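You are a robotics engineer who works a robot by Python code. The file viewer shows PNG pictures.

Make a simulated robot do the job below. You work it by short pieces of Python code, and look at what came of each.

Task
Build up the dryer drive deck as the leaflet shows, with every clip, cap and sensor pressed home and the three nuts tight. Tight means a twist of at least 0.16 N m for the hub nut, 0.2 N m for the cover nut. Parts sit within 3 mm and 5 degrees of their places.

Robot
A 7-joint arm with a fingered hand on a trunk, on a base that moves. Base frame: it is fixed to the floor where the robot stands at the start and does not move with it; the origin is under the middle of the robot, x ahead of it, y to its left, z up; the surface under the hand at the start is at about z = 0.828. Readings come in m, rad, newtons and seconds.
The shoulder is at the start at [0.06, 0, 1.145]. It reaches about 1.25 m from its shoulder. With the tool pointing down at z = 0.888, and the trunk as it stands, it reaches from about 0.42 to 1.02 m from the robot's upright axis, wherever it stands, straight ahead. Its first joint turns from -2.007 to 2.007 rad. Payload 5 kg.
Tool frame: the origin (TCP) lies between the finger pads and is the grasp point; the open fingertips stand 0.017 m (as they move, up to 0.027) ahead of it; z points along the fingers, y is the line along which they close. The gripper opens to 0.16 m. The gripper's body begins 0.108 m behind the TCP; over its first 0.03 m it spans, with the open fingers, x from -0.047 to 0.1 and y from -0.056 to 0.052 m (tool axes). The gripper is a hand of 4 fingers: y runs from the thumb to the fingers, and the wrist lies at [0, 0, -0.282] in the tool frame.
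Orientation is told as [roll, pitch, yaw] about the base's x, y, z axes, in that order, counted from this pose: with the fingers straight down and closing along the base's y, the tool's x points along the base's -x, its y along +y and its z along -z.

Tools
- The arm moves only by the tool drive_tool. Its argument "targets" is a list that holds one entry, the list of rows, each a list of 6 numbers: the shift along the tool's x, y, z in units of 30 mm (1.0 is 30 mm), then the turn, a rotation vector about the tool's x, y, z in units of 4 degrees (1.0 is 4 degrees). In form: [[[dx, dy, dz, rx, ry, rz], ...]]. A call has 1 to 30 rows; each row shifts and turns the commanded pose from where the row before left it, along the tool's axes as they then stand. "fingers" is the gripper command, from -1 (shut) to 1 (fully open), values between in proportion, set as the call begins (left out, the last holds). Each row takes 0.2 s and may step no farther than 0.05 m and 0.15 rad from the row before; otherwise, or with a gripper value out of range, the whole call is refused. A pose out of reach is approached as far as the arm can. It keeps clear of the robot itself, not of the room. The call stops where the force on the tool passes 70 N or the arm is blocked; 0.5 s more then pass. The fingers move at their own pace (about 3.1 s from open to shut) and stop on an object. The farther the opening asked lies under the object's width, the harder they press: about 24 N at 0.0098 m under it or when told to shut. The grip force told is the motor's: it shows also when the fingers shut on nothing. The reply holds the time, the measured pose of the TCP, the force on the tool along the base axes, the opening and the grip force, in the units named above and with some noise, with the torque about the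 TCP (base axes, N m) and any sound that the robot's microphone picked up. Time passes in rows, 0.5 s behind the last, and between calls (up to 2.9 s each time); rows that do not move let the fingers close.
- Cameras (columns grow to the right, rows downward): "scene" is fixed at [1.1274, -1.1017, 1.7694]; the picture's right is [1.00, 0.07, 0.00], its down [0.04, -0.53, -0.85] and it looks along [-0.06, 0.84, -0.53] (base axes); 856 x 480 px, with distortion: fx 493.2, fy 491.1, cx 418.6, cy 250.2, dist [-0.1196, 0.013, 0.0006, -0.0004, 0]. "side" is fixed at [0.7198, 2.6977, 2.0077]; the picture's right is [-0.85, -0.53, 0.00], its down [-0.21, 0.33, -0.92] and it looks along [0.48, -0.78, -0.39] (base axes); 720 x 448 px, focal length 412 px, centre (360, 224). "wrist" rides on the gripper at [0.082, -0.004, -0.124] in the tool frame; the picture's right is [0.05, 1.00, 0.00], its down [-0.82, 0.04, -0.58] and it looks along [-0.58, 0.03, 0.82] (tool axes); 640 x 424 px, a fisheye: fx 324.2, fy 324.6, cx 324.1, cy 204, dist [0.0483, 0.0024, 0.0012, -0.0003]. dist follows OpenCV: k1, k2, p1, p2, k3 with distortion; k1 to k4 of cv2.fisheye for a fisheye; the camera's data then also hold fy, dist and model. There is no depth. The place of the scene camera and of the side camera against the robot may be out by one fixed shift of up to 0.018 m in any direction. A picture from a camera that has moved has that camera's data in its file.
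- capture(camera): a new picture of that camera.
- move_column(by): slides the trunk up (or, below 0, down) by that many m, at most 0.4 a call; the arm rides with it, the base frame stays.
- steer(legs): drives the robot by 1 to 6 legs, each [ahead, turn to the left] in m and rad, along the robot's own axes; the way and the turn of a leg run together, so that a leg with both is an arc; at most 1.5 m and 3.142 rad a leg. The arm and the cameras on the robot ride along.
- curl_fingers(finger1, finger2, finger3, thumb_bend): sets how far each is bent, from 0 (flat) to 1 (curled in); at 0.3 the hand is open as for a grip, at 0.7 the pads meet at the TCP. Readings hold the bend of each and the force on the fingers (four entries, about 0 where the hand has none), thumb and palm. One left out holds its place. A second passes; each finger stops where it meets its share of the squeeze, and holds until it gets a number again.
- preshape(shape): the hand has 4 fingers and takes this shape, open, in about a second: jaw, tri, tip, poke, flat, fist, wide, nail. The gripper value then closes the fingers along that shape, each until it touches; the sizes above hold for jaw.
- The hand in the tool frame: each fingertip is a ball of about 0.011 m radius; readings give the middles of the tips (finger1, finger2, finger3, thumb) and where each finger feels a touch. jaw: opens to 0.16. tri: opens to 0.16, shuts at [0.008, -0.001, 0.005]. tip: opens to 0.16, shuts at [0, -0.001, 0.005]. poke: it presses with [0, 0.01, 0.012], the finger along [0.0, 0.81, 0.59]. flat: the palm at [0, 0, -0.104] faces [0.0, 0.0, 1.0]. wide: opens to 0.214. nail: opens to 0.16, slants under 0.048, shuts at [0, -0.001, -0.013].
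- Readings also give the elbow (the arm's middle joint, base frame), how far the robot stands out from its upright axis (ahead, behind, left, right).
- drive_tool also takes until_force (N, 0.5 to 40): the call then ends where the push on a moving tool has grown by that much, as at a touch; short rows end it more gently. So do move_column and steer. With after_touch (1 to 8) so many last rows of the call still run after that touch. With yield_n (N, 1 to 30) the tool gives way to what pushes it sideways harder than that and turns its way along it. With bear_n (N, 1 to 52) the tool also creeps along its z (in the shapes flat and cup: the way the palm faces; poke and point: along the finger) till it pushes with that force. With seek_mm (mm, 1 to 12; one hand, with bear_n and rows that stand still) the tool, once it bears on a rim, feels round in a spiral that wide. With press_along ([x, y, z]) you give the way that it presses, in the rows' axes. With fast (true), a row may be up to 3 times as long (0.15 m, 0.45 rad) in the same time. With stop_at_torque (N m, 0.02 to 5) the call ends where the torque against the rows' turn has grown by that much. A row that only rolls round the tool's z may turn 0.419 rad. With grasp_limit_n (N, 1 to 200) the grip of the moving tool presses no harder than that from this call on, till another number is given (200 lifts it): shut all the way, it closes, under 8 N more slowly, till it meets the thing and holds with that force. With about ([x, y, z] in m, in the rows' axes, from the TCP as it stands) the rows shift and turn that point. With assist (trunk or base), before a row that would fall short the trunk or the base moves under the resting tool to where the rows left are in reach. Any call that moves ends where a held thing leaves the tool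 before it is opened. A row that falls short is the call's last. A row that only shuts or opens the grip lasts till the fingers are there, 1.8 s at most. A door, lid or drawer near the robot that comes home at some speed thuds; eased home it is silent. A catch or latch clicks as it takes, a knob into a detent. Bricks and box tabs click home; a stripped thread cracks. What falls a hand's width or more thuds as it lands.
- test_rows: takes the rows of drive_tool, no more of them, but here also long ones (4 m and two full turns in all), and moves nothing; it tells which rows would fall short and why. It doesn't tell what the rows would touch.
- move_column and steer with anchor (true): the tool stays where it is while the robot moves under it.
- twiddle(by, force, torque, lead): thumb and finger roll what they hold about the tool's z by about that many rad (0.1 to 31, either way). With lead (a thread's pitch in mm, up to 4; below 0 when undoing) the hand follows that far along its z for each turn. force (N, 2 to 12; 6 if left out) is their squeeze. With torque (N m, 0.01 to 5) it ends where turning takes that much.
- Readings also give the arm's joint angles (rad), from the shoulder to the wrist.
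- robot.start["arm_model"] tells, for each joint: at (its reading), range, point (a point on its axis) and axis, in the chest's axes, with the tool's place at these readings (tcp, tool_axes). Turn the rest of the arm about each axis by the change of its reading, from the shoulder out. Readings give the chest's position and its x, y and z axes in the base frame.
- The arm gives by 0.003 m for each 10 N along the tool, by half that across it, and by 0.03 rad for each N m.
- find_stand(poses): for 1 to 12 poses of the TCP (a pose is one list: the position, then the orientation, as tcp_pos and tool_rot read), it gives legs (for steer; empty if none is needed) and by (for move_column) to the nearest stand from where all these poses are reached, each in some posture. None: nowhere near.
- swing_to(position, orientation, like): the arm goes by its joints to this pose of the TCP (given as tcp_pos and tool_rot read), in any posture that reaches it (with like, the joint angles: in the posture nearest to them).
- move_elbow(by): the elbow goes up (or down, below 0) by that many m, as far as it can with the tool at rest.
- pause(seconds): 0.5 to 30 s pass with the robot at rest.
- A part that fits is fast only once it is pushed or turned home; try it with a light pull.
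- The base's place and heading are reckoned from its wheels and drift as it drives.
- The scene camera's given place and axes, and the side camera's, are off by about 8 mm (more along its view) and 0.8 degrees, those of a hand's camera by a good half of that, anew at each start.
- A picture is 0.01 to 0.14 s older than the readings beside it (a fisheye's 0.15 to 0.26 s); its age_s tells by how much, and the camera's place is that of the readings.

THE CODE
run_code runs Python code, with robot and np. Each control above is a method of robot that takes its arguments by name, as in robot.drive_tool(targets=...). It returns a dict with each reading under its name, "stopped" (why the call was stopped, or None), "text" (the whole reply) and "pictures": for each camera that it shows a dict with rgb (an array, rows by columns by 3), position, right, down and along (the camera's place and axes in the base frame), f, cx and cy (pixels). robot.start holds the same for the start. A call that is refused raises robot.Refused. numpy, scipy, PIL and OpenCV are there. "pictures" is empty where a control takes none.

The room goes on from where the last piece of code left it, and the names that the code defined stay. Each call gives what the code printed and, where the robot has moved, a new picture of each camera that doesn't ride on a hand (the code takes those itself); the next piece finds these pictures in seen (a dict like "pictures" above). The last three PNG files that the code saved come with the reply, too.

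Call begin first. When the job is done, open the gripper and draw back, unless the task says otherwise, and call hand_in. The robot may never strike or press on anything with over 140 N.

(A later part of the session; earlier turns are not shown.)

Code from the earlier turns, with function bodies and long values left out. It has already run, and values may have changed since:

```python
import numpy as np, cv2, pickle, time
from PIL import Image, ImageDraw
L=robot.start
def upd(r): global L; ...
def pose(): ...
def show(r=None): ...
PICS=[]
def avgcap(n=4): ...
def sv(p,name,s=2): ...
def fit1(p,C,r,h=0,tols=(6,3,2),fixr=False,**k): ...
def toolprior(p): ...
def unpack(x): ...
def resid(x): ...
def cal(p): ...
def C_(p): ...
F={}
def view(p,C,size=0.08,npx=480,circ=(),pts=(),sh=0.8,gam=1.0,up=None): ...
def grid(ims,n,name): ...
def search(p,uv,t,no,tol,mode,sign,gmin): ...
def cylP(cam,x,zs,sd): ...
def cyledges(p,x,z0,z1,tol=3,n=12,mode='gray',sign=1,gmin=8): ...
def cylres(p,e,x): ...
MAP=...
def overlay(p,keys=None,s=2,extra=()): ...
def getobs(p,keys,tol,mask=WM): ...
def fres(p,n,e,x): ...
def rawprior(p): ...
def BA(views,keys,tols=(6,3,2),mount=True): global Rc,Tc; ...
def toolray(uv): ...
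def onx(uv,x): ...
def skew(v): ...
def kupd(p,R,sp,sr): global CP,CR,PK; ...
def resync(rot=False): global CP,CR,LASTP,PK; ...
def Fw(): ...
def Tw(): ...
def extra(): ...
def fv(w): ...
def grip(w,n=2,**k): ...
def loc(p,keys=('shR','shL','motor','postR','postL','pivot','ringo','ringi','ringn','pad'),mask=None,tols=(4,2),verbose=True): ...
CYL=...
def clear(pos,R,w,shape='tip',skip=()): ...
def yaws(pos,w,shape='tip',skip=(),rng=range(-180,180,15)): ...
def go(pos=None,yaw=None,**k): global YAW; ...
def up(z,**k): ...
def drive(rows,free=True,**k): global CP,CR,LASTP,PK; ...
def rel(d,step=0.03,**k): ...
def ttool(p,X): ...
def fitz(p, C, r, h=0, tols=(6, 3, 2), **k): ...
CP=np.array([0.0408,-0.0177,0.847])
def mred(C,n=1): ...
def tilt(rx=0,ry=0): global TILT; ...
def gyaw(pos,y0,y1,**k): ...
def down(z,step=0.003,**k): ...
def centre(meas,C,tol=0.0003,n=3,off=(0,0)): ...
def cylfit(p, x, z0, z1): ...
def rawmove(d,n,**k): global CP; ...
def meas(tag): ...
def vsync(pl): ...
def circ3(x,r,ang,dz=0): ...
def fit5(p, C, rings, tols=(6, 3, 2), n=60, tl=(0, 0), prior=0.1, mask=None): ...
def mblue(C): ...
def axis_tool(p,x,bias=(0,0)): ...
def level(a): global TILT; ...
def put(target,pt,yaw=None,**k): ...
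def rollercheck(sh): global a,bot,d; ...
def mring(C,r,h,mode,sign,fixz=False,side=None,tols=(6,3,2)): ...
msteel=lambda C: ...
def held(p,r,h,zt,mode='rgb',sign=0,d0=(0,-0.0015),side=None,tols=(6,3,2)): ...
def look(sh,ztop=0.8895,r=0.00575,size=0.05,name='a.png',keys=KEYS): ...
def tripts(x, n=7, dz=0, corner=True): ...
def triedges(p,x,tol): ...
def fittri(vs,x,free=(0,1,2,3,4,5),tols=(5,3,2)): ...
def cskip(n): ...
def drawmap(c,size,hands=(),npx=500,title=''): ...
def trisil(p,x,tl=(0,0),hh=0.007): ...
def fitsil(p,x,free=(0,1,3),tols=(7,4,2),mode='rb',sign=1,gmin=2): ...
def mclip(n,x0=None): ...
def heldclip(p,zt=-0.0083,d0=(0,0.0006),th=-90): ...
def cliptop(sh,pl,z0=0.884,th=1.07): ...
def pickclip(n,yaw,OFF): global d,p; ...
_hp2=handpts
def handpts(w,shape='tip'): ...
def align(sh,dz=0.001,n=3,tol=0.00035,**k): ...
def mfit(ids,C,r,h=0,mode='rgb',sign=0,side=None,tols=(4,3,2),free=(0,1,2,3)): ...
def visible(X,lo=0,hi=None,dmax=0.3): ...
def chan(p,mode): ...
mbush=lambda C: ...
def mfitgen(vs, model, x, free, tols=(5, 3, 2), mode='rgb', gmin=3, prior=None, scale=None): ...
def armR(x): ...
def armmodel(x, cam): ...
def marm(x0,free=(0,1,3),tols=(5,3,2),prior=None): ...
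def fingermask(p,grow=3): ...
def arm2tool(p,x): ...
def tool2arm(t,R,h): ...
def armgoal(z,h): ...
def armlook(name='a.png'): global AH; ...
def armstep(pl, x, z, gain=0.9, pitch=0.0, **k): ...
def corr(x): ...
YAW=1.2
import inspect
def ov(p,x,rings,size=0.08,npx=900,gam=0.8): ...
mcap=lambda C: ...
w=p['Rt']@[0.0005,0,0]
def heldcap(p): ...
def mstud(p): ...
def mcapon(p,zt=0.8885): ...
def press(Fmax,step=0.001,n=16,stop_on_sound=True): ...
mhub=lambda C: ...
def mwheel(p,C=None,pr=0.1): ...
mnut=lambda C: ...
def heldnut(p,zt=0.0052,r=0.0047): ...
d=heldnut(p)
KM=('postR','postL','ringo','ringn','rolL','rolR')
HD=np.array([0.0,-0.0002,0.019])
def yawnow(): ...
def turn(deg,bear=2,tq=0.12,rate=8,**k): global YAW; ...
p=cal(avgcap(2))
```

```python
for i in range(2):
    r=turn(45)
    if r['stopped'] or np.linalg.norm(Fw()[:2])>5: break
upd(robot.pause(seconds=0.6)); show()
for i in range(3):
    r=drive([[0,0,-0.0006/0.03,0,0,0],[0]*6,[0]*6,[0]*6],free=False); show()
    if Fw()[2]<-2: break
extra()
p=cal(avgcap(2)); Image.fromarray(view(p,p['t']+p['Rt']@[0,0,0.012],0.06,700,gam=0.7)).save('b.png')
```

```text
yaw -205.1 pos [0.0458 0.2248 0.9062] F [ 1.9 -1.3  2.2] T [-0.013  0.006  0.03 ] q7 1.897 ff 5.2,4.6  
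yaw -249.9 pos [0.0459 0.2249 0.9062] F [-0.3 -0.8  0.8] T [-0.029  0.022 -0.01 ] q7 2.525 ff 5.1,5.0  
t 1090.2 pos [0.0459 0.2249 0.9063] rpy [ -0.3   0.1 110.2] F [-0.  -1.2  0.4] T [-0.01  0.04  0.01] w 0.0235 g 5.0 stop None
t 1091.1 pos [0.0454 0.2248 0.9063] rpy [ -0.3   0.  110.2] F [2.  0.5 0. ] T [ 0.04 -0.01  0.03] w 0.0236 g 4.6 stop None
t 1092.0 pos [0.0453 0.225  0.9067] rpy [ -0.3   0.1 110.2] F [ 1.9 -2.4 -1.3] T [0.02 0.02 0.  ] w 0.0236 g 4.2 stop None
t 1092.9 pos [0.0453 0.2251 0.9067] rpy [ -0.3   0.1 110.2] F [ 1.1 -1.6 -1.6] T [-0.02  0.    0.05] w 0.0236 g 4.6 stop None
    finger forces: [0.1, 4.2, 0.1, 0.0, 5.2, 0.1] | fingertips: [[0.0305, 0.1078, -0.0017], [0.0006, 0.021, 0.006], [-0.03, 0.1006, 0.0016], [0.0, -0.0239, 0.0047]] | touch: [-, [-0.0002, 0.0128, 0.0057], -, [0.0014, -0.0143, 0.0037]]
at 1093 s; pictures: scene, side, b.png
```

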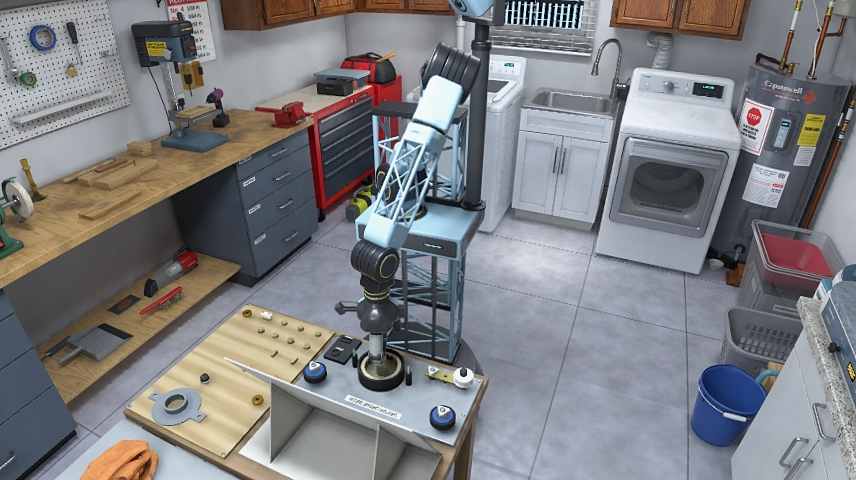

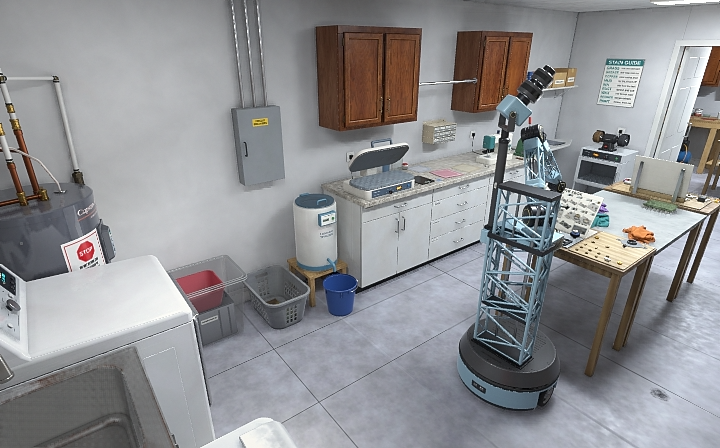

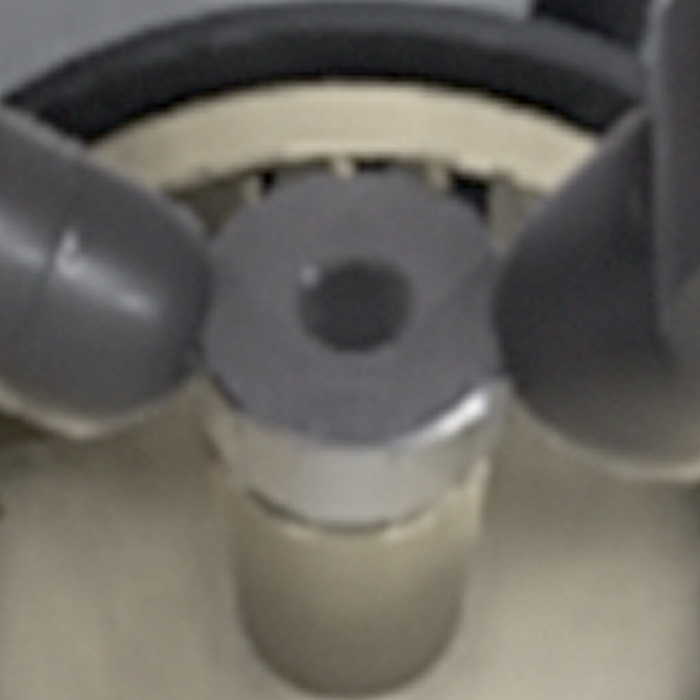

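```python
drive([[0,0,0.001/0.03,0,0,0]],free=False)
grip(0.041,n=4,grasp_limit_n=200,free=False); show(); extra()
resync(rot=True); print(YAW)
yaws([0.046,0.2247,0.900],0.027,'tip',skip=('motor','ring','collar','hub'),rng=range(-180,180,10))
def nuttop(p,C,r=0.0133,z0=0.902):
    x,m,n=fitz(p,np.r_[C[:2],z0],r,0,tols=(5,3,2),mode='rgb',sign=0,side='far'); return x,m,n
go([*F['motor'][:2],0.915]); 
p=cal(avgcap(3)); pa=p
go(None,yaw=-160); pb=cal(avgcap(3))
go(None,yaw=-70); pc=cal(avgcap(3))
go(None,yaw=20); pd=cal(avgcap(3))
go(None,yaw=110); show(); print(L['joint angles'])
vs=[loc(q,keys=KM,verbose=False) for q in(pa,pb,pc,pd)]
x=mfit(vs,[*F['motor'][:2],0.901],0.0047,mode='gray',sign=1)
grid([view(q,x[:3],0.05,400,gam=0.7,circ=[x,[*x[:3],0.0133]]) for q in vs],4,'a.png')
```

```text
t 1096.0 pos [0.0442 0.2242 0.9076] rpy [ -0.3   0.  110.2] F [ 0.  -0.4  0.1] T [-0.02 -0.01  0.  ] w 0.0402 g 0.0 stop None
    finger forces: [0.1, 0.0, 0.0, 0.0, 0.0, 0.0] | fingertips: [[0.0303, 0.1225, -0.0128], [-0.0003, 0.0312, 0.0058], [-0.0306, 0.1241, -0.0151], [0.0004, -0.033, 0.0033]]
-249.9416337638954
-180:12 -170:4(postR) -160:-2(postR) -150:4(postR) -140:16 -130:30 -120:35 -110:44 -100:43 -90:46 -80:43 -70:44 -60:46 -50:33 -40:19 -30:7(postL) -20:-1(postL) -10:2(postL) 0:12 10:4(postL) 20:-2(postL) 30:4(postL) 40:16 50:30 60:43 70:52 80:57 90:62 100:58 110:53 120:46 130:33 140:19 150:7(postR) 160:-1(postR) 170:2(postR)
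t 1109.9 pos [0.0458 0.225  0.9135] rpy [  0.   -0.2 110.1] F [-0.4 -0.   0.2] T [-0.   -0.02  0.02] w 0.0402 g 0.0 stop None
[0.398, 0.635, 0.834, 2.142, -0.759, 0.691, -2.461]
[ 45.83 224.63 902.47   4.5 ] 0.47 192
at 1110 s; pictures: scene, side, a.png
```

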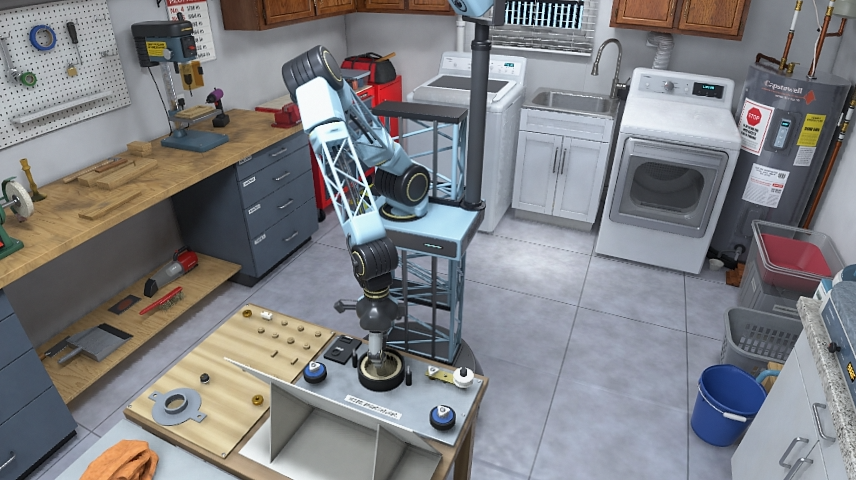

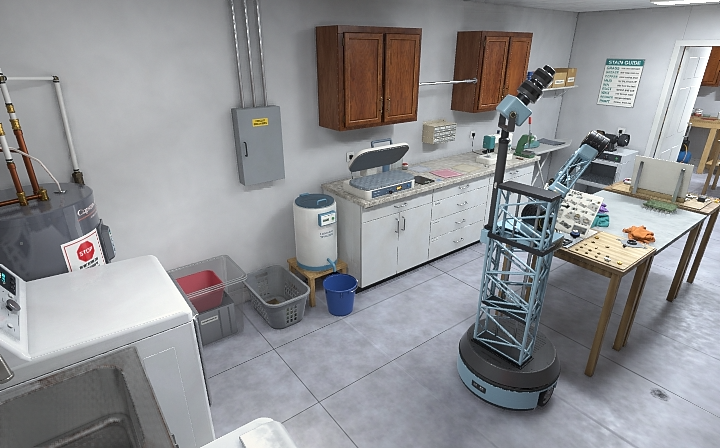

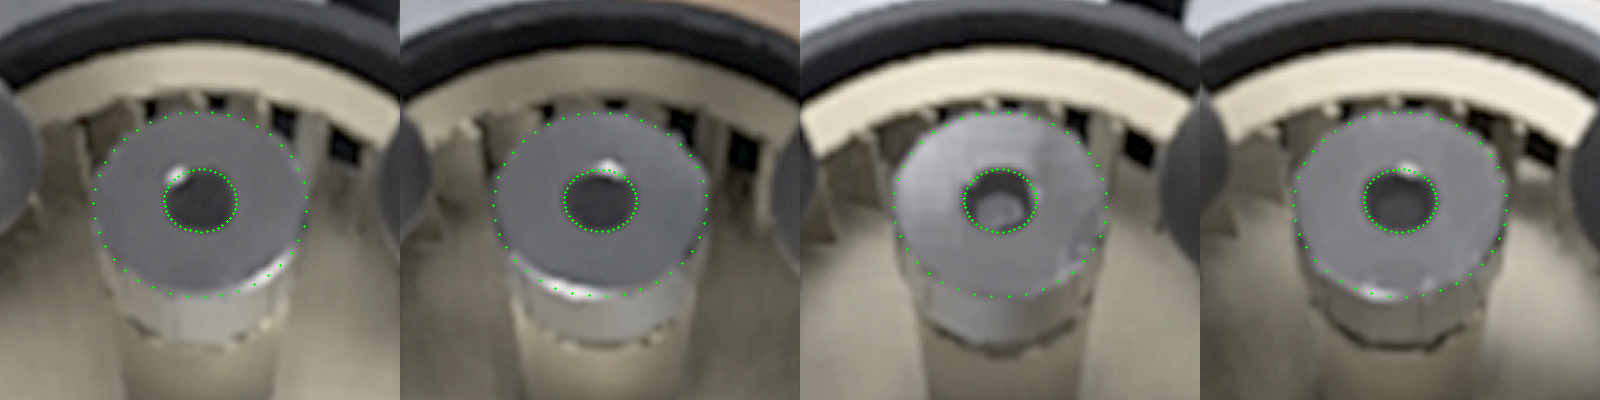

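```python
go([*F['motor'][:2],0.910],yaw=90)
HD=np.array([0,-0.0005,0.0]);
pl,W=align('motor',ztop=0.9025,r=0.0047,size=0.06,keys=KM,dz=0.002)
grip(0.036,n=2)
down(0.902,step=0.002,until_force=3); show()
r=upd(robot.twiddle(by=6.3,force=6,torque=0.1,lead=1.25)); print(r['text']); resync(rot=True); YAW=yawnow()
p=cal(avgcap(3)); pl=loc(p,keys=KM)
e=fit1(pl,np.r_[F['motor'][:2],0.901],0.0046,0,mode='gray',sign=1,tols=(4,2)); print(e['x'])
Image.fromarray(view(pl,[*F['motor'][:2],0.895],0.06,700,gam=0.7,circ=[[*F['motor'][:2],0.9025,0.0133]])).save('b.png')
```

```text
loc [ 0.23  0.04  0.13 -1.25  0.07 -0.05] [('postR', 24), ('postL', 10), ('ringo', 25), ('ringn', 8), ('rolL', 43)]
part-post [ 1.24 -0.05 14.47] in tool [-0.04  0.75 14.47] tool-CP [ 0.25 -0.1   0.51]
loc [ 0.27 -0.06  0.27 -0.95  0.45  0.34] [('postL', 10), ('ringo', 26), ('rolL', 42)]
part-post [-0.04  0.6  12.16] in tool [ 0.6  -0.55 12.16] tool-CP [0.09 0.18 0.36]
loc [ 0.21  0.32 -0.03 -1.1   0.57  0.36] [('postL', 10), ('ringo', 27), ('rolL', 41)]
part-post [ 0.55 -0.19  9.96] in tool [-0.18  0.05  9.96] tool-CP [0.52 0.02 0.02]
t 1115.6 pos [0.0457 0.2243 0.9019] rpy [-0.1 -0.1 89.7] F [ 0.8 -0.2  0.3] T [ 0.    0.   -0.01] w 0.0373 g 0.1 stop None
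time_s: 1137.1
tcp_pos: [1.016, -0.1828, 0.8998]
tool_rot: [-0.005, 0.002, 2.773]
ft_force: [0.2, 0.8, 0.5]
mean force: [-0.04, 0.18, 0.14]
ft_torque: [0.01, 0.01, 0.0]
width: 0.0317
grasp_force: 0.0
shape: tip
bend: [0.02, 0.62, 0.02, 0.62]
finger forces: [0.0, 0.1, 0.0, 0.1, 0.0, 0.0]
fingertips: [[0.0301, 0.1248, -0.0157], [0.0001, 0.0278, 0.0071], [-0.0298, 0.1243, -0.014], [0.0008, -0.0288, 0.0043]]
joint angles: [-0.319, 0.496, -0.049, 2.143, 0.058, 0.508, 0.325]
elbow: [1.0198, 0.0717, 1.5638]
trunk travel left (down, up): [-0.501, 0.489]
robot x, y, heading: [1.0265, 0.4103, -1.838]
stands out: [0.716, 0.31, 0.35, 0.35]
chest position: [1.0273, 0.4086, 1.1462]
chest axes: [[-0.2681, -0.9634, -0.0001], [0.9634, -0.2681, -0.0001], [0.0001, -0.0001, 1.0]]
fingers rolled: 6.301
strokes: 3
loc [ 0.3   0.48  0.12  1.24  0.31 -1.07] [('postR', 8), ('ringo', 28), ('rolR', 44)]
[0.0459 0.2245 0.0046]
at 1138 s; pictures: scene, side, a.png, b.png
```

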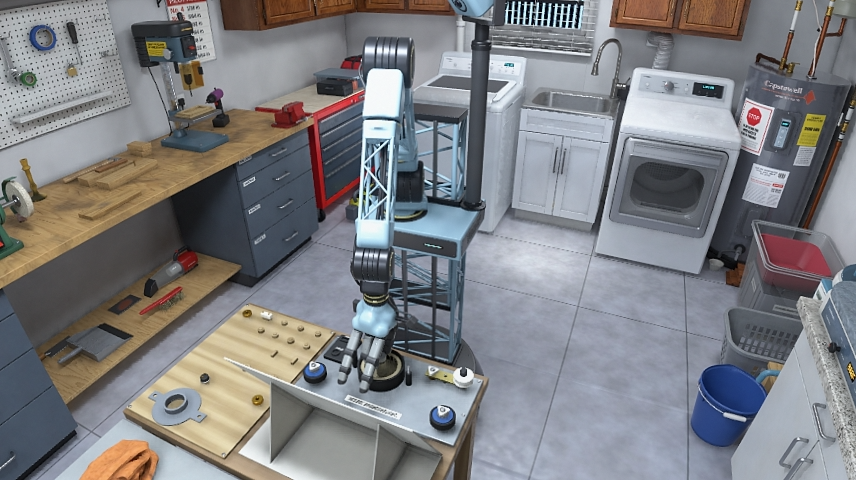

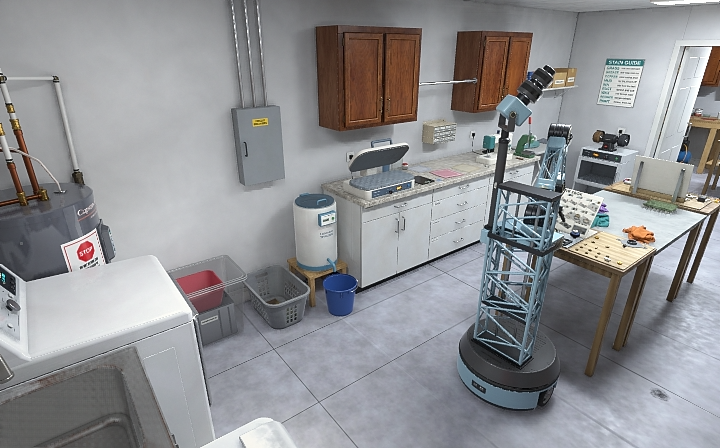

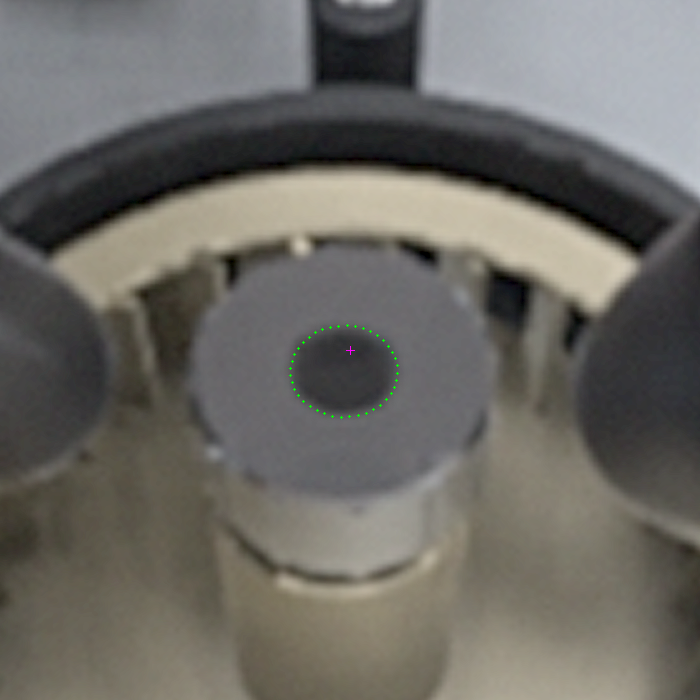

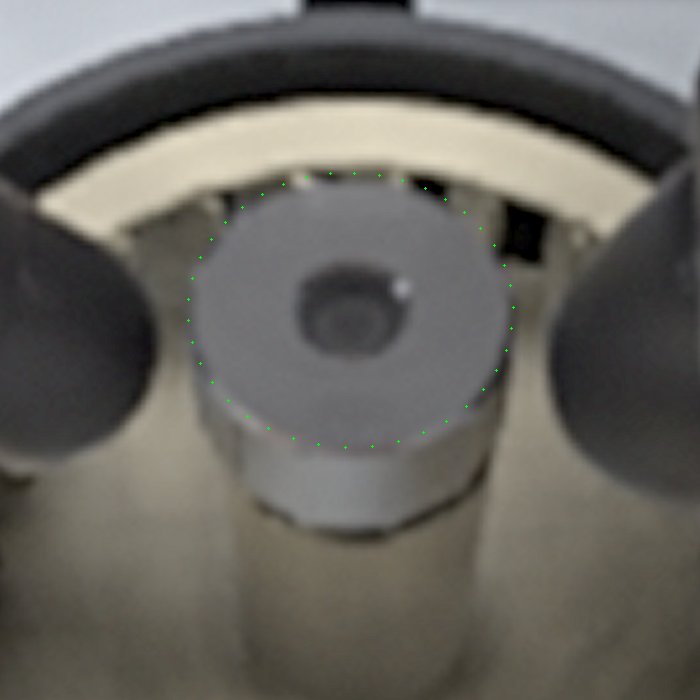

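```python
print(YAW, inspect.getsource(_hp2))
print(handpts(0.027,'tip').round(4).shape)
print({k:np.round(v,4).tolist() for k,v in CYL.items()})
s=seen['scene']; im=Image.fromarray(s['rgb']).crop((290,280,470,420)).resize((1080,840),Image.LANCZOS); im.save('a.png')
sv(p,'w.png')
```

```text
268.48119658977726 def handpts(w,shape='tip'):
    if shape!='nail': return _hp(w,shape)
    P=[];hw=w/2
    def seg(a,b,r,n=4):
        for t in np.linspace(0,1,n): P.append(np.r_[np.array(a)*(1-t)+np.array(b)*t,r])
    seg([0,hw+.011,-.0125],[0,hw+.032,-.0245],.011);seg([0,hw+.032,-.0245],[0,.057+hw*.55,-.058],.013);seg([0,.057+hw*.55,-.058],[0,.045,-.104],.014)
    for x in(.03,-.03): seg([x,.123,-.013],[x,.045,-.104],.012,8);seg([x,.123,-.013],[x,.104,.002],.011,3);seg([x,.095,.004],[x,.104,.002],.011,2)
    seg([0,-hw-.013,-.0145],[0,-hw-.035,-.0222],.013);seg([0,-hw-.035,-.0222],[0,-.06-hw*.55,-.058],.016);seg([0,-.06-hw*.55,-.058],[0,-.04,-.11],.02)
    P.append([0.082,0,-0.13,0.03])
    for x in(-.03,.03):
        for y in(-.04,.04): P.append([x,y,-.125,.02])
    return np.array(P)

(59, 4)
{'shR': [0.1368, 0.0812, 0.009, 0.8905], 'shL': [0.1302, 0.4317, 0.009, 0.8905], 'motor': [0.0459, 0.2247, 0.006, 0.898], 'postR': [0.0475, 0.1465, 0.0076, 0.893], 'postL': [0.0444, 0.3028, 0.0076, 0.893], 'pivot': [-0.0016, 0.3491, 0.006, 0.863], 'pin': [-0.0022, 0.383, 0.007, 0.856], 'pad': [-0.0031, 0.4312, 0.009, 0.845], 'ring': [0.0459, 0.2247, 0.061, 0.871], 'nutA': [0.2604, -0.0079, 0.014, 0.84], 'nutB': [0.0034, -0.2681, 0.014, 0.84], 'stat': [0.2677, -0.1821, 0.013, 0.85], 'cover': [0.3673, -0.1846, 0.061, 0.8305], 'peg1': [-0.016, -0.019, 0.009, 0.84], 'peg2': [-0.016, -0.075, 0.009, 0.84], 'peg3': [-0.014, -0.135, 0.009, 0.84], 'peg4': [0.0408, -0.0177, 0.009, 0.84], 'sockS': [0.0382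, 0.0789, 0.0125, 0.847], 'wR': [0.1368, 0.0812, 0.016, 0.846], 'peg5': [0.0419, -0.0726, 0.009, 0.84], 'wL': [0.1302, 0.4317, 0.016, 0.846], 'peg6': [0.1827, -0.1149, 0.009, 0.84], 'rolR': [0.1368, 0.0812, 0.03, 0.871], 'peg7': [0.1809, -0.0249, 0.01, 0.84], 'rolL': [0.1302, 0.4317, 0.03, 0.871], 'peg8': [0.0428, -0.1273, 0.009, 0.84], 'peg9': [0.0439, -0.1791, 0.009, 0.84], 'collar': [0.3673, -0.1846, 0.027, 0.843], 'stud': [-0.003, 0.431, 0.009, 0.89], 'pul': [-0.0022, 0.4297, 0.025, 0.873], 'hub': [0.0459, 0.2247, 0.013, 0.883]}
at 1138 s; pictures: a.png, w.png
```

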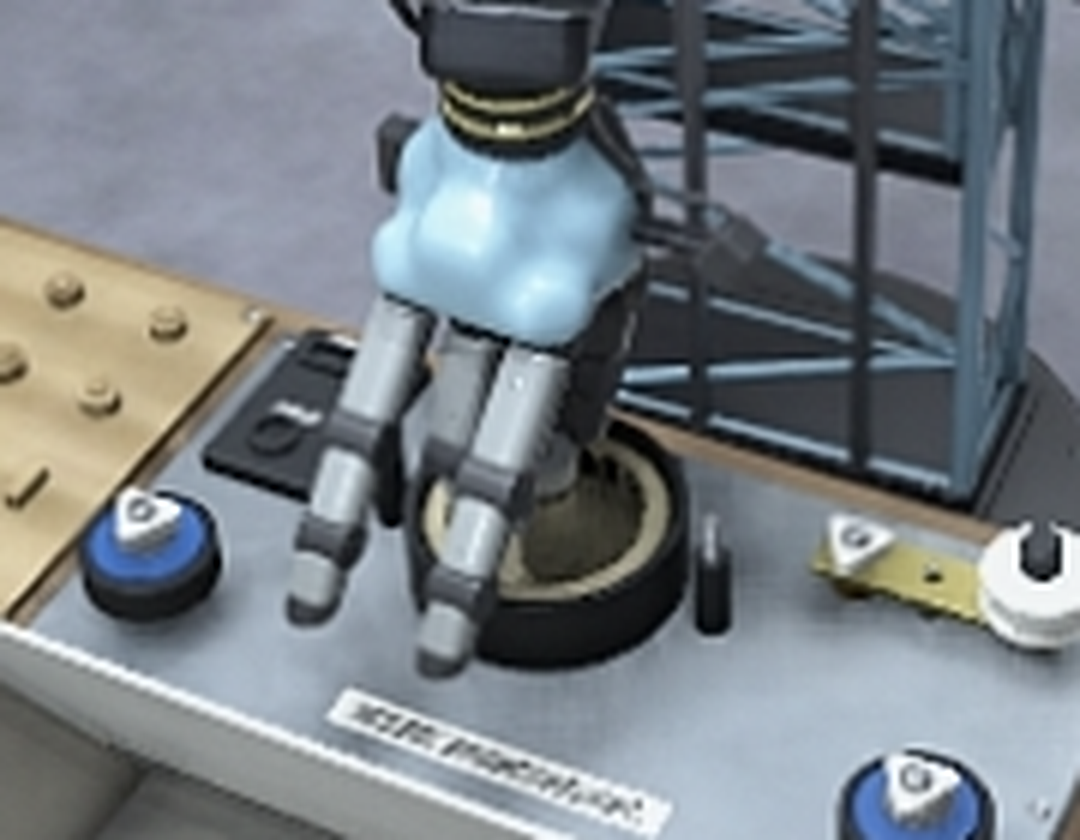

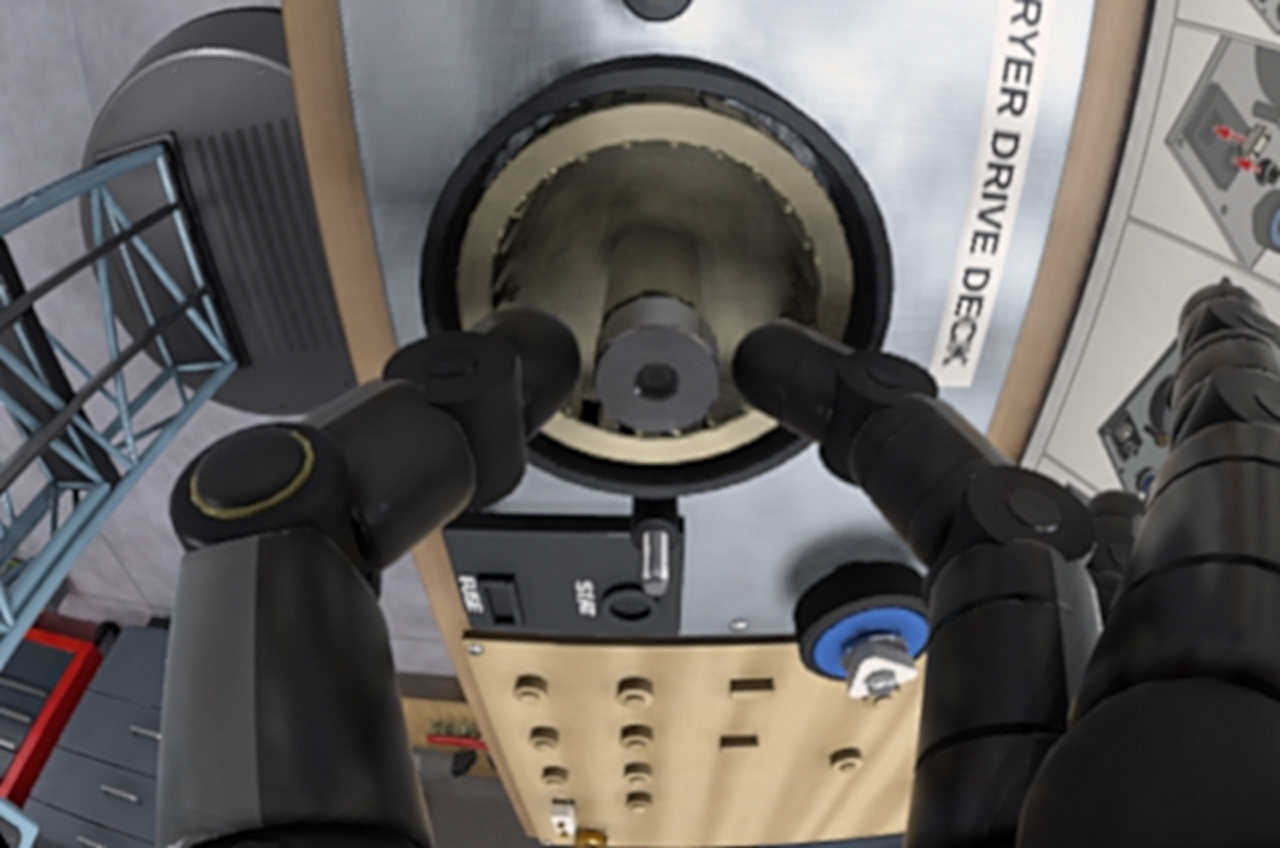

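```python
YAW=YAW-360; print(YAW)
def stroke(c,z,y0,y1,g=8,tq=0.07,wopen=0.036):
    go([c[0],c[1],z],yaw=y0,rstep=0.14)
    drive([[0]*6]*4,fingers=-1,grasp_limit_n=g,free=False)
    if L['grasp_force']<g*0.6: drive([[0]*6]*4,free=False)
    w=L['width'];f0=Fw()
    r=turn(y0-y1,bear=0,tq=tq)
    return r,w
c=F['motor'][:2]+np.array([0.0,0.0])
z=0.9005
for i in range(6):
    r,w=stroke(c,z,-40,-140)
    stop=r['stopped']
    if stop: break
    grip(0.036,n=3,grasp_limit_n=200,free=False); z-=0.00035
print(i,z,w)
p=cal(avgcap(3)); pl=loc(p,keys=KM)
Image.fromarray(view(pl,[*F['motor'][:2],0.895],0.06,700,gam=0.7,circ=[[*F['motor'][:2],0.901,0.0133],[*F['motor'][:2],0.897,0.0133]])).save('b.png')
```

```text
-91.51880341022274
Traceback (most recent call last):
  File "code141", line 13, in <module>
    r,w=stroke(c,z,-40,-140)
        ~~~~~~^^^^^^^^^^^^^^
  File "code141", line 4, in stroke
    go([c[0],c[1],z],yaw=y0,rstep=0.14)
    ~~^^^^^^^^^^^^^^^^^^^^^^^^^^^^^^^^^
  File "code26", line 11, in go
    r=gyaw(CP if pos is None else pos,YAW,yaw,**k);YAW=yaw;return r
  File "code32", line 9, in gyaw
    r=goto(p0+(pos-p0)*i/n,RD(0,0,y0+(y1-y0)*i/n)@TILT,rstep=0.14,**k)
TypeError: goto() got multiple values for keyword argument 'rstep'
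at 1138 s; pictures: none, as the robot has not moved
```

```python
def stroke(c,z,y0,y1,g=8,tq=0.07):
    go([c[0],c[1],z],yaw=y0)
    drive([[0]*6]*4,fingers=-1,grasp_limit_n=g,free=False)
    if L['grasp_force']<g*0.6: drive([[0]*6]*4,free=False)
    w=L['width'];f0=Fw()
    r=turn(y0-y1,bear=0,tq=tq)
    return r,w
grip(0.037,n=2,grasp_limit_n=200)
z=0.9005
for i in range(6):
    r,w=stroke(c,z,-40,-140)
    if r['stopped']: break
    grip(0.037,n=3,grasp_limit_n=200,free=False); z-=0.00035
print(i,z,w)
p=cal(avgcap(3)); pl=loc(p,keys=KM)
Image.fromarray(view(pl,[*F['motor'][:2],0.895],0.06,700,gam=0.7,circ=[[*F['motor'][:2],0.901,0.0133],[*F['motor'][:2],0.897,0.0133]])).save('b.png')
```

```text
yaw -139.8 pos [0.0464 0.2259 0.9004] F [-0.4  0.1  0.3] T [-0.009 -0.003  0.03 ] q7 0.984 ff 7.1,7.3  
yaw -140.4 pos [0.0457 0.2243 0.901 ] F [-0.5 -0.1  0.1] T [0.003 0.022 0.   ] q7 0.995 ff 7.3,7.3  
yaw -140.0 pos [0.0451 0.2252 0.9007] F [-0.5 -1.  -0.2] T [0.015 0.016 0.03 ] q7 0.998 ff 7.7,7.0  
yaw -139.7 pos [0.0464 0.2237 0.898 ] F [-0.4 -0.7  0. ] T [ 0.022 -0.003  0.04 ] q7 0.986 ff 6.5,6.4  
yaw -140.0 pos [0.0453 0.225  0.8979] F [-0.3 -1.6  0.3] T [-0.04  -0.036  0.03 ] q7 0.988 ff 6.9,6.0  
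yaw -139.9 pos [0.0461 0.2259 0.8982] F [ 0.7 -1.2 -0. ] T [0.   0.   0.05] q7 0.995 ff 7.7,6.8  
5 0.8984000000000002 0.0231
loc [ 0.73  0.73 -0.26  0.93 -0.19 -0.7 ] [('postL', 24), ('ringo', 29), ('rolR', 33)]
at 1200 s; pictures: scene, side, b.png
```

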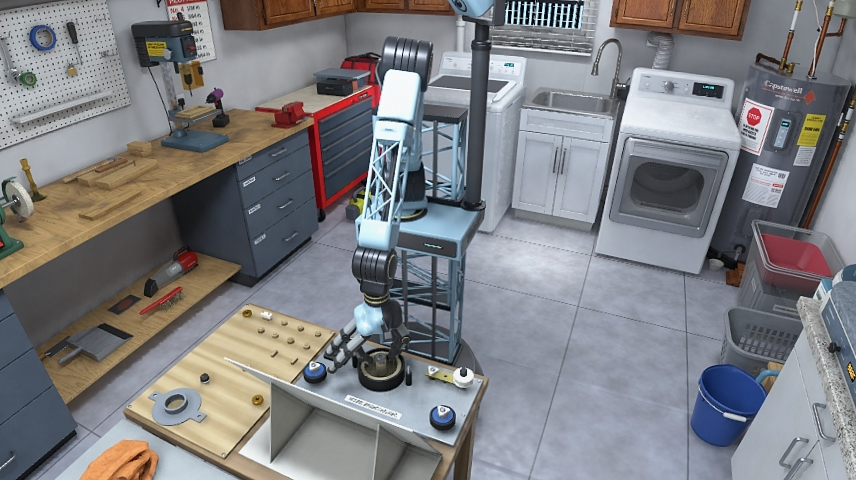

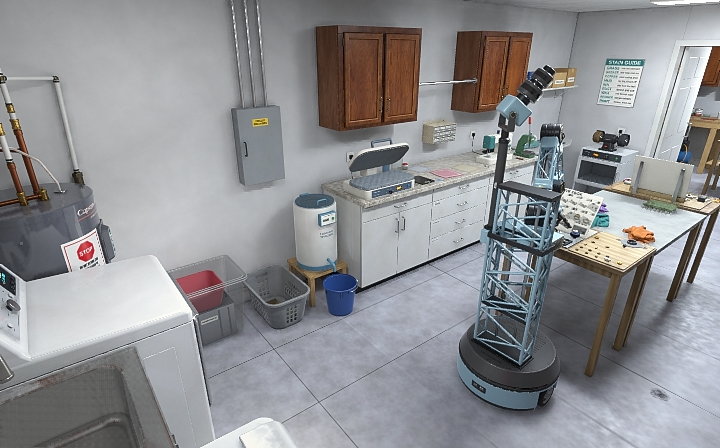

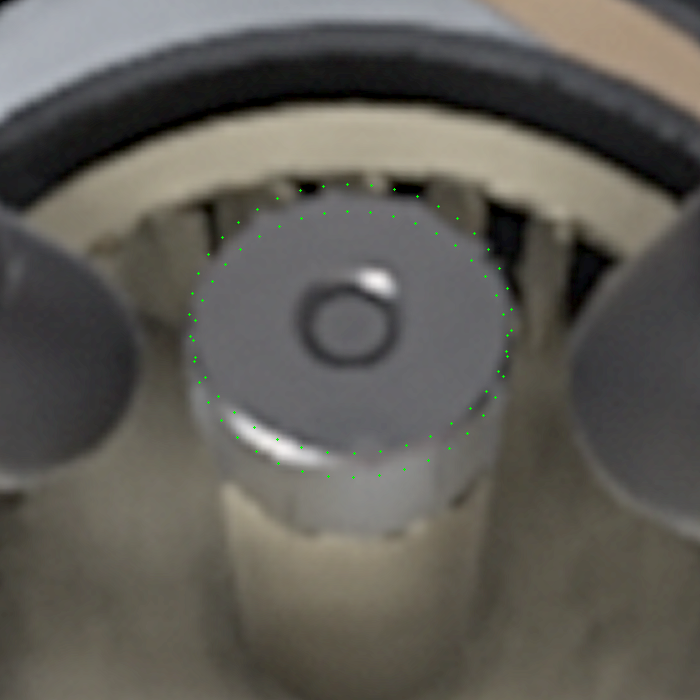

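```python
for i in range(8):
    r,w=stroke(c,z,-40,-140)
    if r['stopped'] or Tw()[2]>0.09: break
    grip(0.037,n=3,grasp_limit_n=200,free=False); z-=0.00035
print(i,z,w); extra()
p=cal(avgcap(3)); pl=loc(p,keys=KM)
Image.fromarray(view(pl,[*F['motor'][:2],0.895],0.06,700,gam=0.7,circ=[[*F['motor'][:2],0.897,0.0133]])).save('b.png')
```

```text
yaw -139.9 pos [0.0458 0.2241 0.8965] F [ 1.5 -0.7 -0.4] T [-0.044 -0.026  0.02 ] q7 0.99 ff 7.5,4.4  
yaw -139.8 pos [0.0454 0.2243 0.8968] F [ 1.2 -1.1 -0.3] T [-0.044  0.005  0.01 ] q7 0.99 ff 6.3,5.3  
yaw -140.0 pos [0.0457 0.2247 0.8981] F [ 3.  -1.5  0.1] T [-0.002 -0.054  0.01 ] q7 0.995 ff 7.2,5.0  
yaw -140.2 pos [0.0473 0.2241 0.8972] F [ 3.1 -0.4  0.1] T [-0.073 -0.005  0.04 ] q7 0.998 ff 7.0,5.3  
yaw -139.8 pos [0.0454 0.2242 0.8959] F [ 2.   0.7 -0.1] T [-0.031 -0.032  0.04 ] q7 0.986 ff 7.7,6.6  
yaw -140.0 pos [0.0463 0.2259 0.896 ] F [ 4.8  1.7 -0.5] T [ 0.023 -0.034  0.07 ] q7 0.993 ff 8.7,6.3  
yaw -140.3 pos [0.0471 0.2258 0.8956] F [ 4.3  2.2 -0.3] T [ 0.001 -0.032  0.1  ] q7 0.997 ff 9.0,7.0  
6 0.8963000000000004 0.0224
    finger forces: [0.0, 9.0, 0.0, 0.1, 7.0, 0.1] | fingertips: [[0.03, 0.0954, 0.0047], [0.0002, 0.0223, 0.0075], [-0.03, 0.0932, 0.0045], [-0.0002, -0.0234, 0.0039]] | touch: [-, [-0.0003, 0.0135, 0.0068], -, [-0.0023, -0.0131, 0.0038]]
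loc [ 0.55  1.22 -0.21  0.44 -0.26 -0.5 ] [('postL', 24), ('ringo', 26)]
at 1272 s; pictures: scene, side, b.png
```

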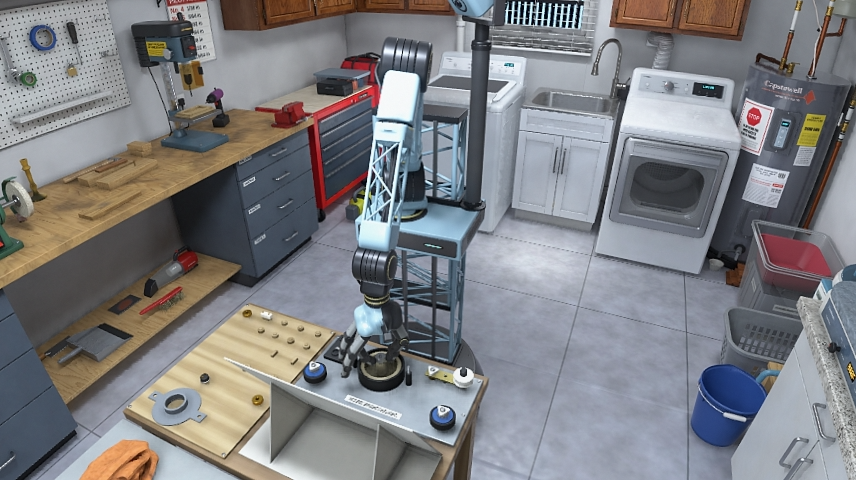

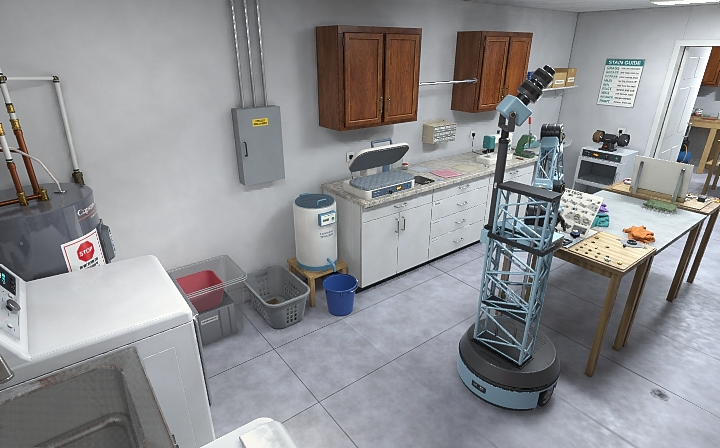

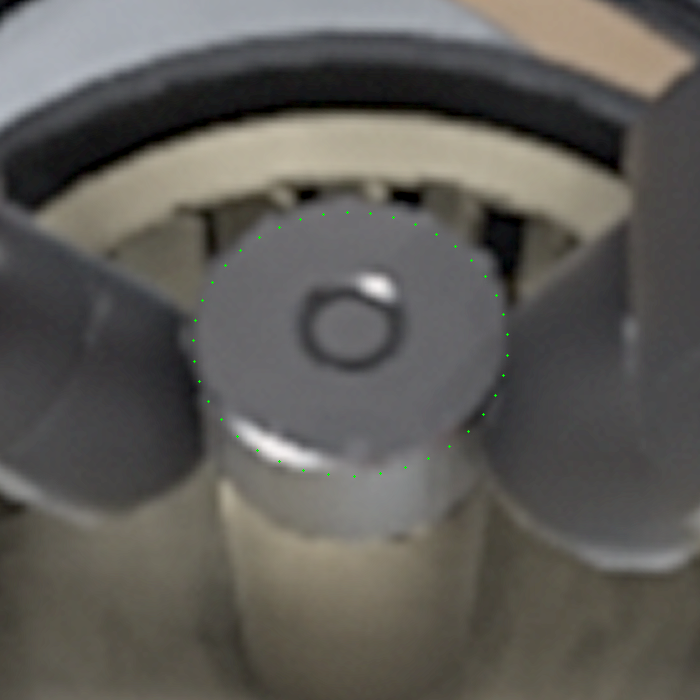

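```python
ids=[q['id'] for q in PICS[-12:]]
for q in PICS[-9:]: print(q['id'],q['tcp'].round(4),round(np.degrees(np.arctan2(-q['R'][1,0],-q['R'][0,0]))))
ims=[]
for q in PICS[-3:]:
    q=loc(cal(q),keys=KM,verbose=False)
    e=mfit([q],[*F['motor'][:2],0.899],0.0133,mode='rgb',sign=0,side='far',free=(2,))
    ims.append(view(q,[*F['motor'][:2],0.894],0.04,560,gam=0.8,sh=1.2,pts=[[*F['motor'][:2],zz] for zz in(0.895,0.897,0.899,0.901)]))
grid(ims,3,'a.png')
upd(robot.pause(seconds=1)); show(); print(L['text'])
```

```text
320 [0.0468 0.2257 0.9134] -160
321 [0.0463 0.2248 0.9137] -70
322 [0.0462 0.2244 0.9137] 20
323 [0.0471 0.2248 0.9105] 90
324 [0.0451 0.2259 0.9078] 90
325 [0.0456 0.2242 0.9067] 90
326 [0.0452 0.2242 0.8998] -92
327 [0.046  0.226  0.8985] -140
328 [0.0471 0.2258 0.8956] -140
[ 45.94 224.72 901.46  13.3 ] 0.79 23
[ 45.94 224.72 899.67  13.3 ] 0.46 27
[ 45.94 224.72 899.06  13.3 ] 0.53 27
t 1273.1 pos [0.0471 0.2258 0.8956] rpy [  -0.1    0.3 -140.3] F [3.9 3.3 0.4] T [ 0.04 -0.09  0.09] w 0.0216 g 8.1 stop None
time_s: 1273.1
tcp_pos: [1.0169, -0.1851, 0.8956]
tool_rot: [-0.002, 0.005, 1.921]
ft_force: [1.8, -4.8, 0.4]
mean force: [0.72, -4.88, 0.11]
ft_torque: [-0.1, -0.01, 0.09]
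width: 0.0216
grasp_force: 8.1
shape: tip
bend: [0.27, 0.64, 0.27, 0.64]
finger forces: [0.0, 9.0, 0.0, 0.0, 7.1, 0.0]
fingertips: [[0.03, 0.0954, 0.0047], [0.0002, 0.0223, 0.0075], [-0.03, 0.0932, 0.0045], [-0.0002, -0.0234, 0.0039]]
touch: [-, [-0.0006, 0.0135, 0.0074], -, [-0.0017, -0.0126, 0.004]]
joint angles: [-0.49, 0.513, -0.248, 2.147, 0.258, 0.503, 0.997]
elbow: [1.0595, 0.0704, 1.5566]
trunk travel left (down, up): [-0.501, 0.489]
robot x, y, heading: [1.0265, 0.4102, -1.838]
stands out: [0.67, 0.31, 0.35, 0.35]
chest position: [1.0276, 0.4091, 1.1461]
chest axes: [[-0.2681, -0.9634, -0.0003], [0.9634, -0.2681, -0.0003], [0.0002, -0.0004, 1.0]]
at 1273 s; pictures: scene, side, a.png
```

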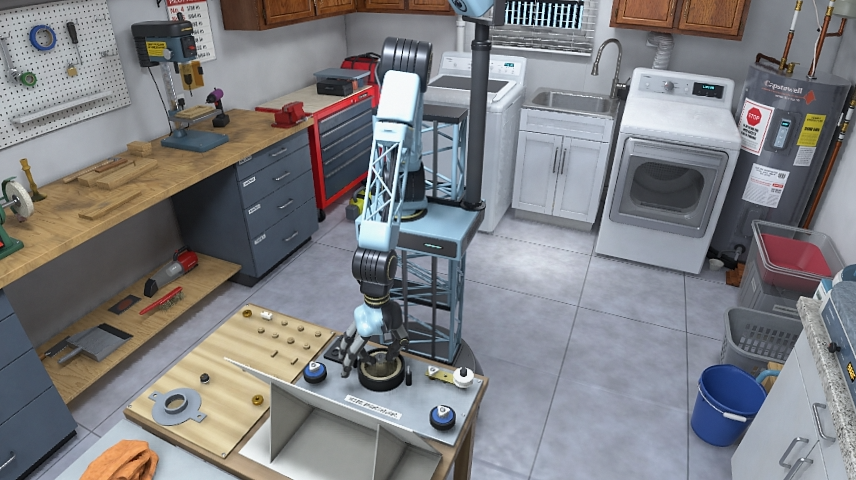

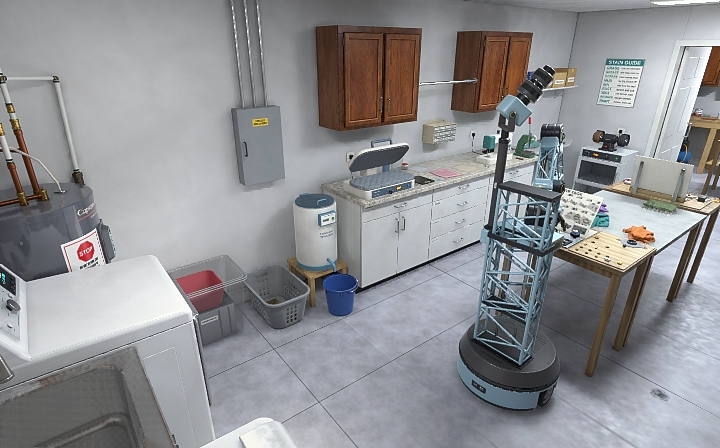

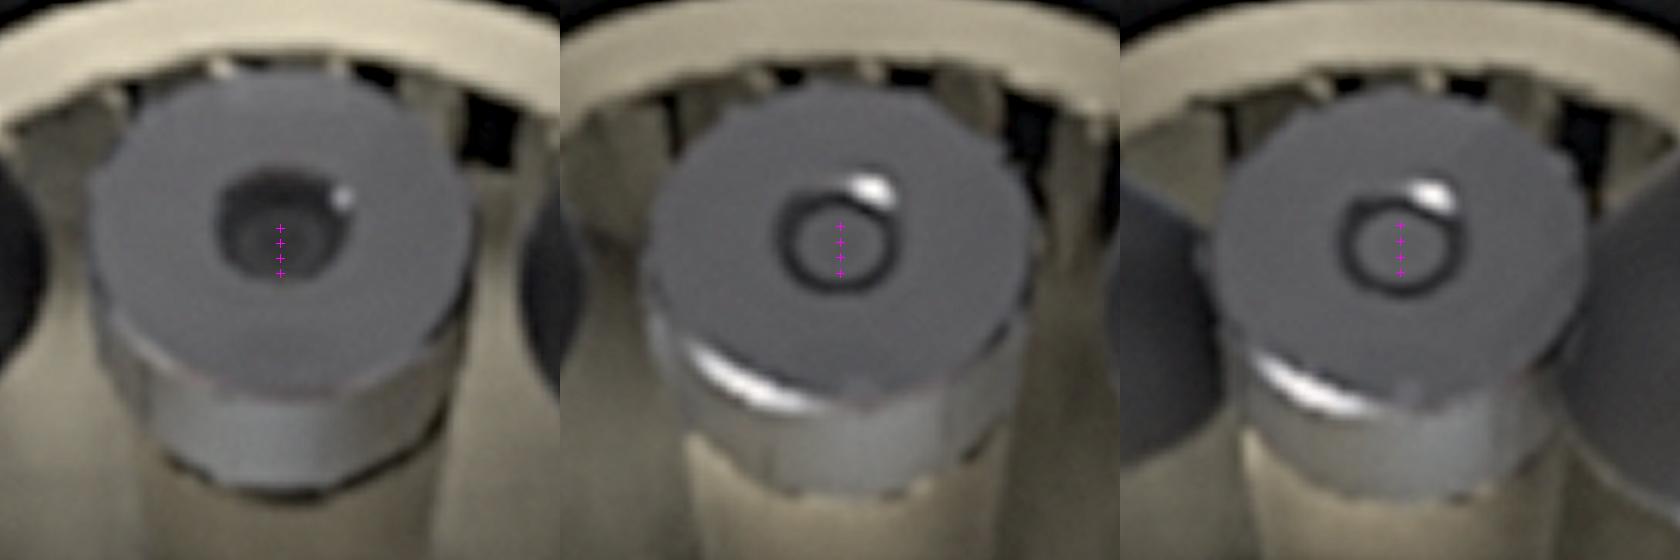

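```python
grip(0.037,n=3,grasp_limit_n=200,free=False); resync(rot=True)
go([*F['motor'][:2],0.899],yaw=-60)
HD=np.array([0,-0.0003,0.0])
pl,W=align('motor',ztop=0.899,r=0.0047,size=0.06,keys=KM,dz=0.0004)
print(CP)
def mT(n=4):
    T=[];Ff=[]
    for i in range(n): upd(robot.pause(seconds=0.5));T.append(Tw());Ff.append(Fw())
    return np.mean(T,0),np.mean(Ff,0)
T0,F0=mT(6); print('baseline',T0.round(3),F0.round(2))
drive([[0]*6]*6,fingers=-1,grasp_limit_n=200,free=False); show(); extra()
print(mT())
pa=cal(avgcap(2))
for i in range(8):
    r=turn(3,bear=0,tq=0.2); T,Ff=mT(2); print('   T',T.round(3))
    if r['stopped'] or T[2]>0.23: break
extra()
pb=cal(avgcap(2))
grid([view(loc(q,keys=KM,verbose=False),[*F['motor'][:2],0.894],0.045,600,gam=0.8,sh=1.2) for q in(pa,pb)],2,'a.png')
```

```text
loc [-0.66  0.26  0.45  0.73  0.51 -0.83] [('postR', 12), ('postL', 24), ('ringo', 24), ('rolR', 43)]
part-post [-1.75 -0.4   3.07] in tool [-0.53  1.44  3.05] tool-CP [-1.    0.15  0.37]
loc [-0.95  0.27  0.41  0.46  0.38 -1.15] [('postL', 24), ('ringo', 24), ('rolR', 44)]
part-post [-0.55  0.21  2.8 ] in tool [-0.46  0.09  2.79] tool-CP [-1.29  0.43  0.5 ]
loc [-0.7   0.58  0.36  0.48  0.22 -1.  ] [('postL', 24), ('ringo', 24), ('rolR', 44)]
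part-post [-0.44  0.39  2.64] in tool [-0.56 -0.09  2.64] tool-CP [-0.97  0.85  0.63]
[0.0467 0.2244 0.8982]
baseline [ 0.003 -0.009 -0.002] [ 0.11  0.04 -0.03]
t 1286.0 pos [0.0453 0.2237 0.8985] rpy [ -0.4   0.1 -60. ] F [-1.   0.1 -0.5] T [ 0.05 -0.05  0.  ] w 0.0213 g 24.2 stop None
    finger forces: [0.0, 22.2, 0.1, 0.0, 22.0, 0.1] | fingertips: [[0.0302, 0.0945, 0.0041], [0.0008, 0.0199, 0.0061], [-0.0295, 0.0995, 0.0032], [0.0007, -0.0234, 0.0037]] | touch: [-, [0.0002, 0.0128, 0.0052], -, [0.0001, -0.0135, 0.0035]]
(array([ 0.0388, -0.0791,  0.0125]), array([ 0.098 ,  0.0826, -0.015 ]))
yaw -62.7 pos [0.0455 0.2235 0.8985] F [-1.2  1.7 -0.3] T [ 0.052 -0.056  0.12 ] q7 -0.04 ff 22.3,22.6  
   T [ 0.05  -0.035  0.15 ]
yaw -65.2 pos [0.0455 0.2236 0.8983] F [-0.8  0.6  0.2] T [ 0.029 -0.022  0.19 ] q7 -0.005 ff 22.7,23.4  
   T [ 0.046 -0.026  0.165]
yaw -68.4 pos [0.0453 0.2236 0.8985] F [-0.9 -0.1  0.2] T [ 0.013 -0.038  0.23 ] q7 0.037 ff 22.8,23.9  
   T [ 0.035 -0.025  0.185]
yaw -71.5 pos [0.0454 0.2235 0.8985] F [-0.8 -0.4 -0.2] T [ 0.045 -0.037  0.22 ] q7 0.075 ff 22.8,24.4  
   T [ 0.05  -0.051  0.205]
yaw -74.4 pos [0.0458 0.2252 0.8981] F [-2.   1.2  0.2] T [ 0.042 -0.059  0.24 ] q7 0.113 ff 23.3,24.4  
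   T [ 0.03  -0.069  0.235]
    finger forces: [0.0, 23.3, 0.1, 0.1, 24.3, 0.0] | fingertips: [[0.0302, 0.0945, 0.0041], [0.0008, 0.0199, 0.0061], [-0.0296, 0.0957, 0.0045], [0.0005, -0.0228, 0.0029]] | touch: [-, [-0.0007, 0.0132, 0.0067], -, [0.0004, -0.0138, 0.0025]]
at 1298 s; pictures: scene, side, a.png
```

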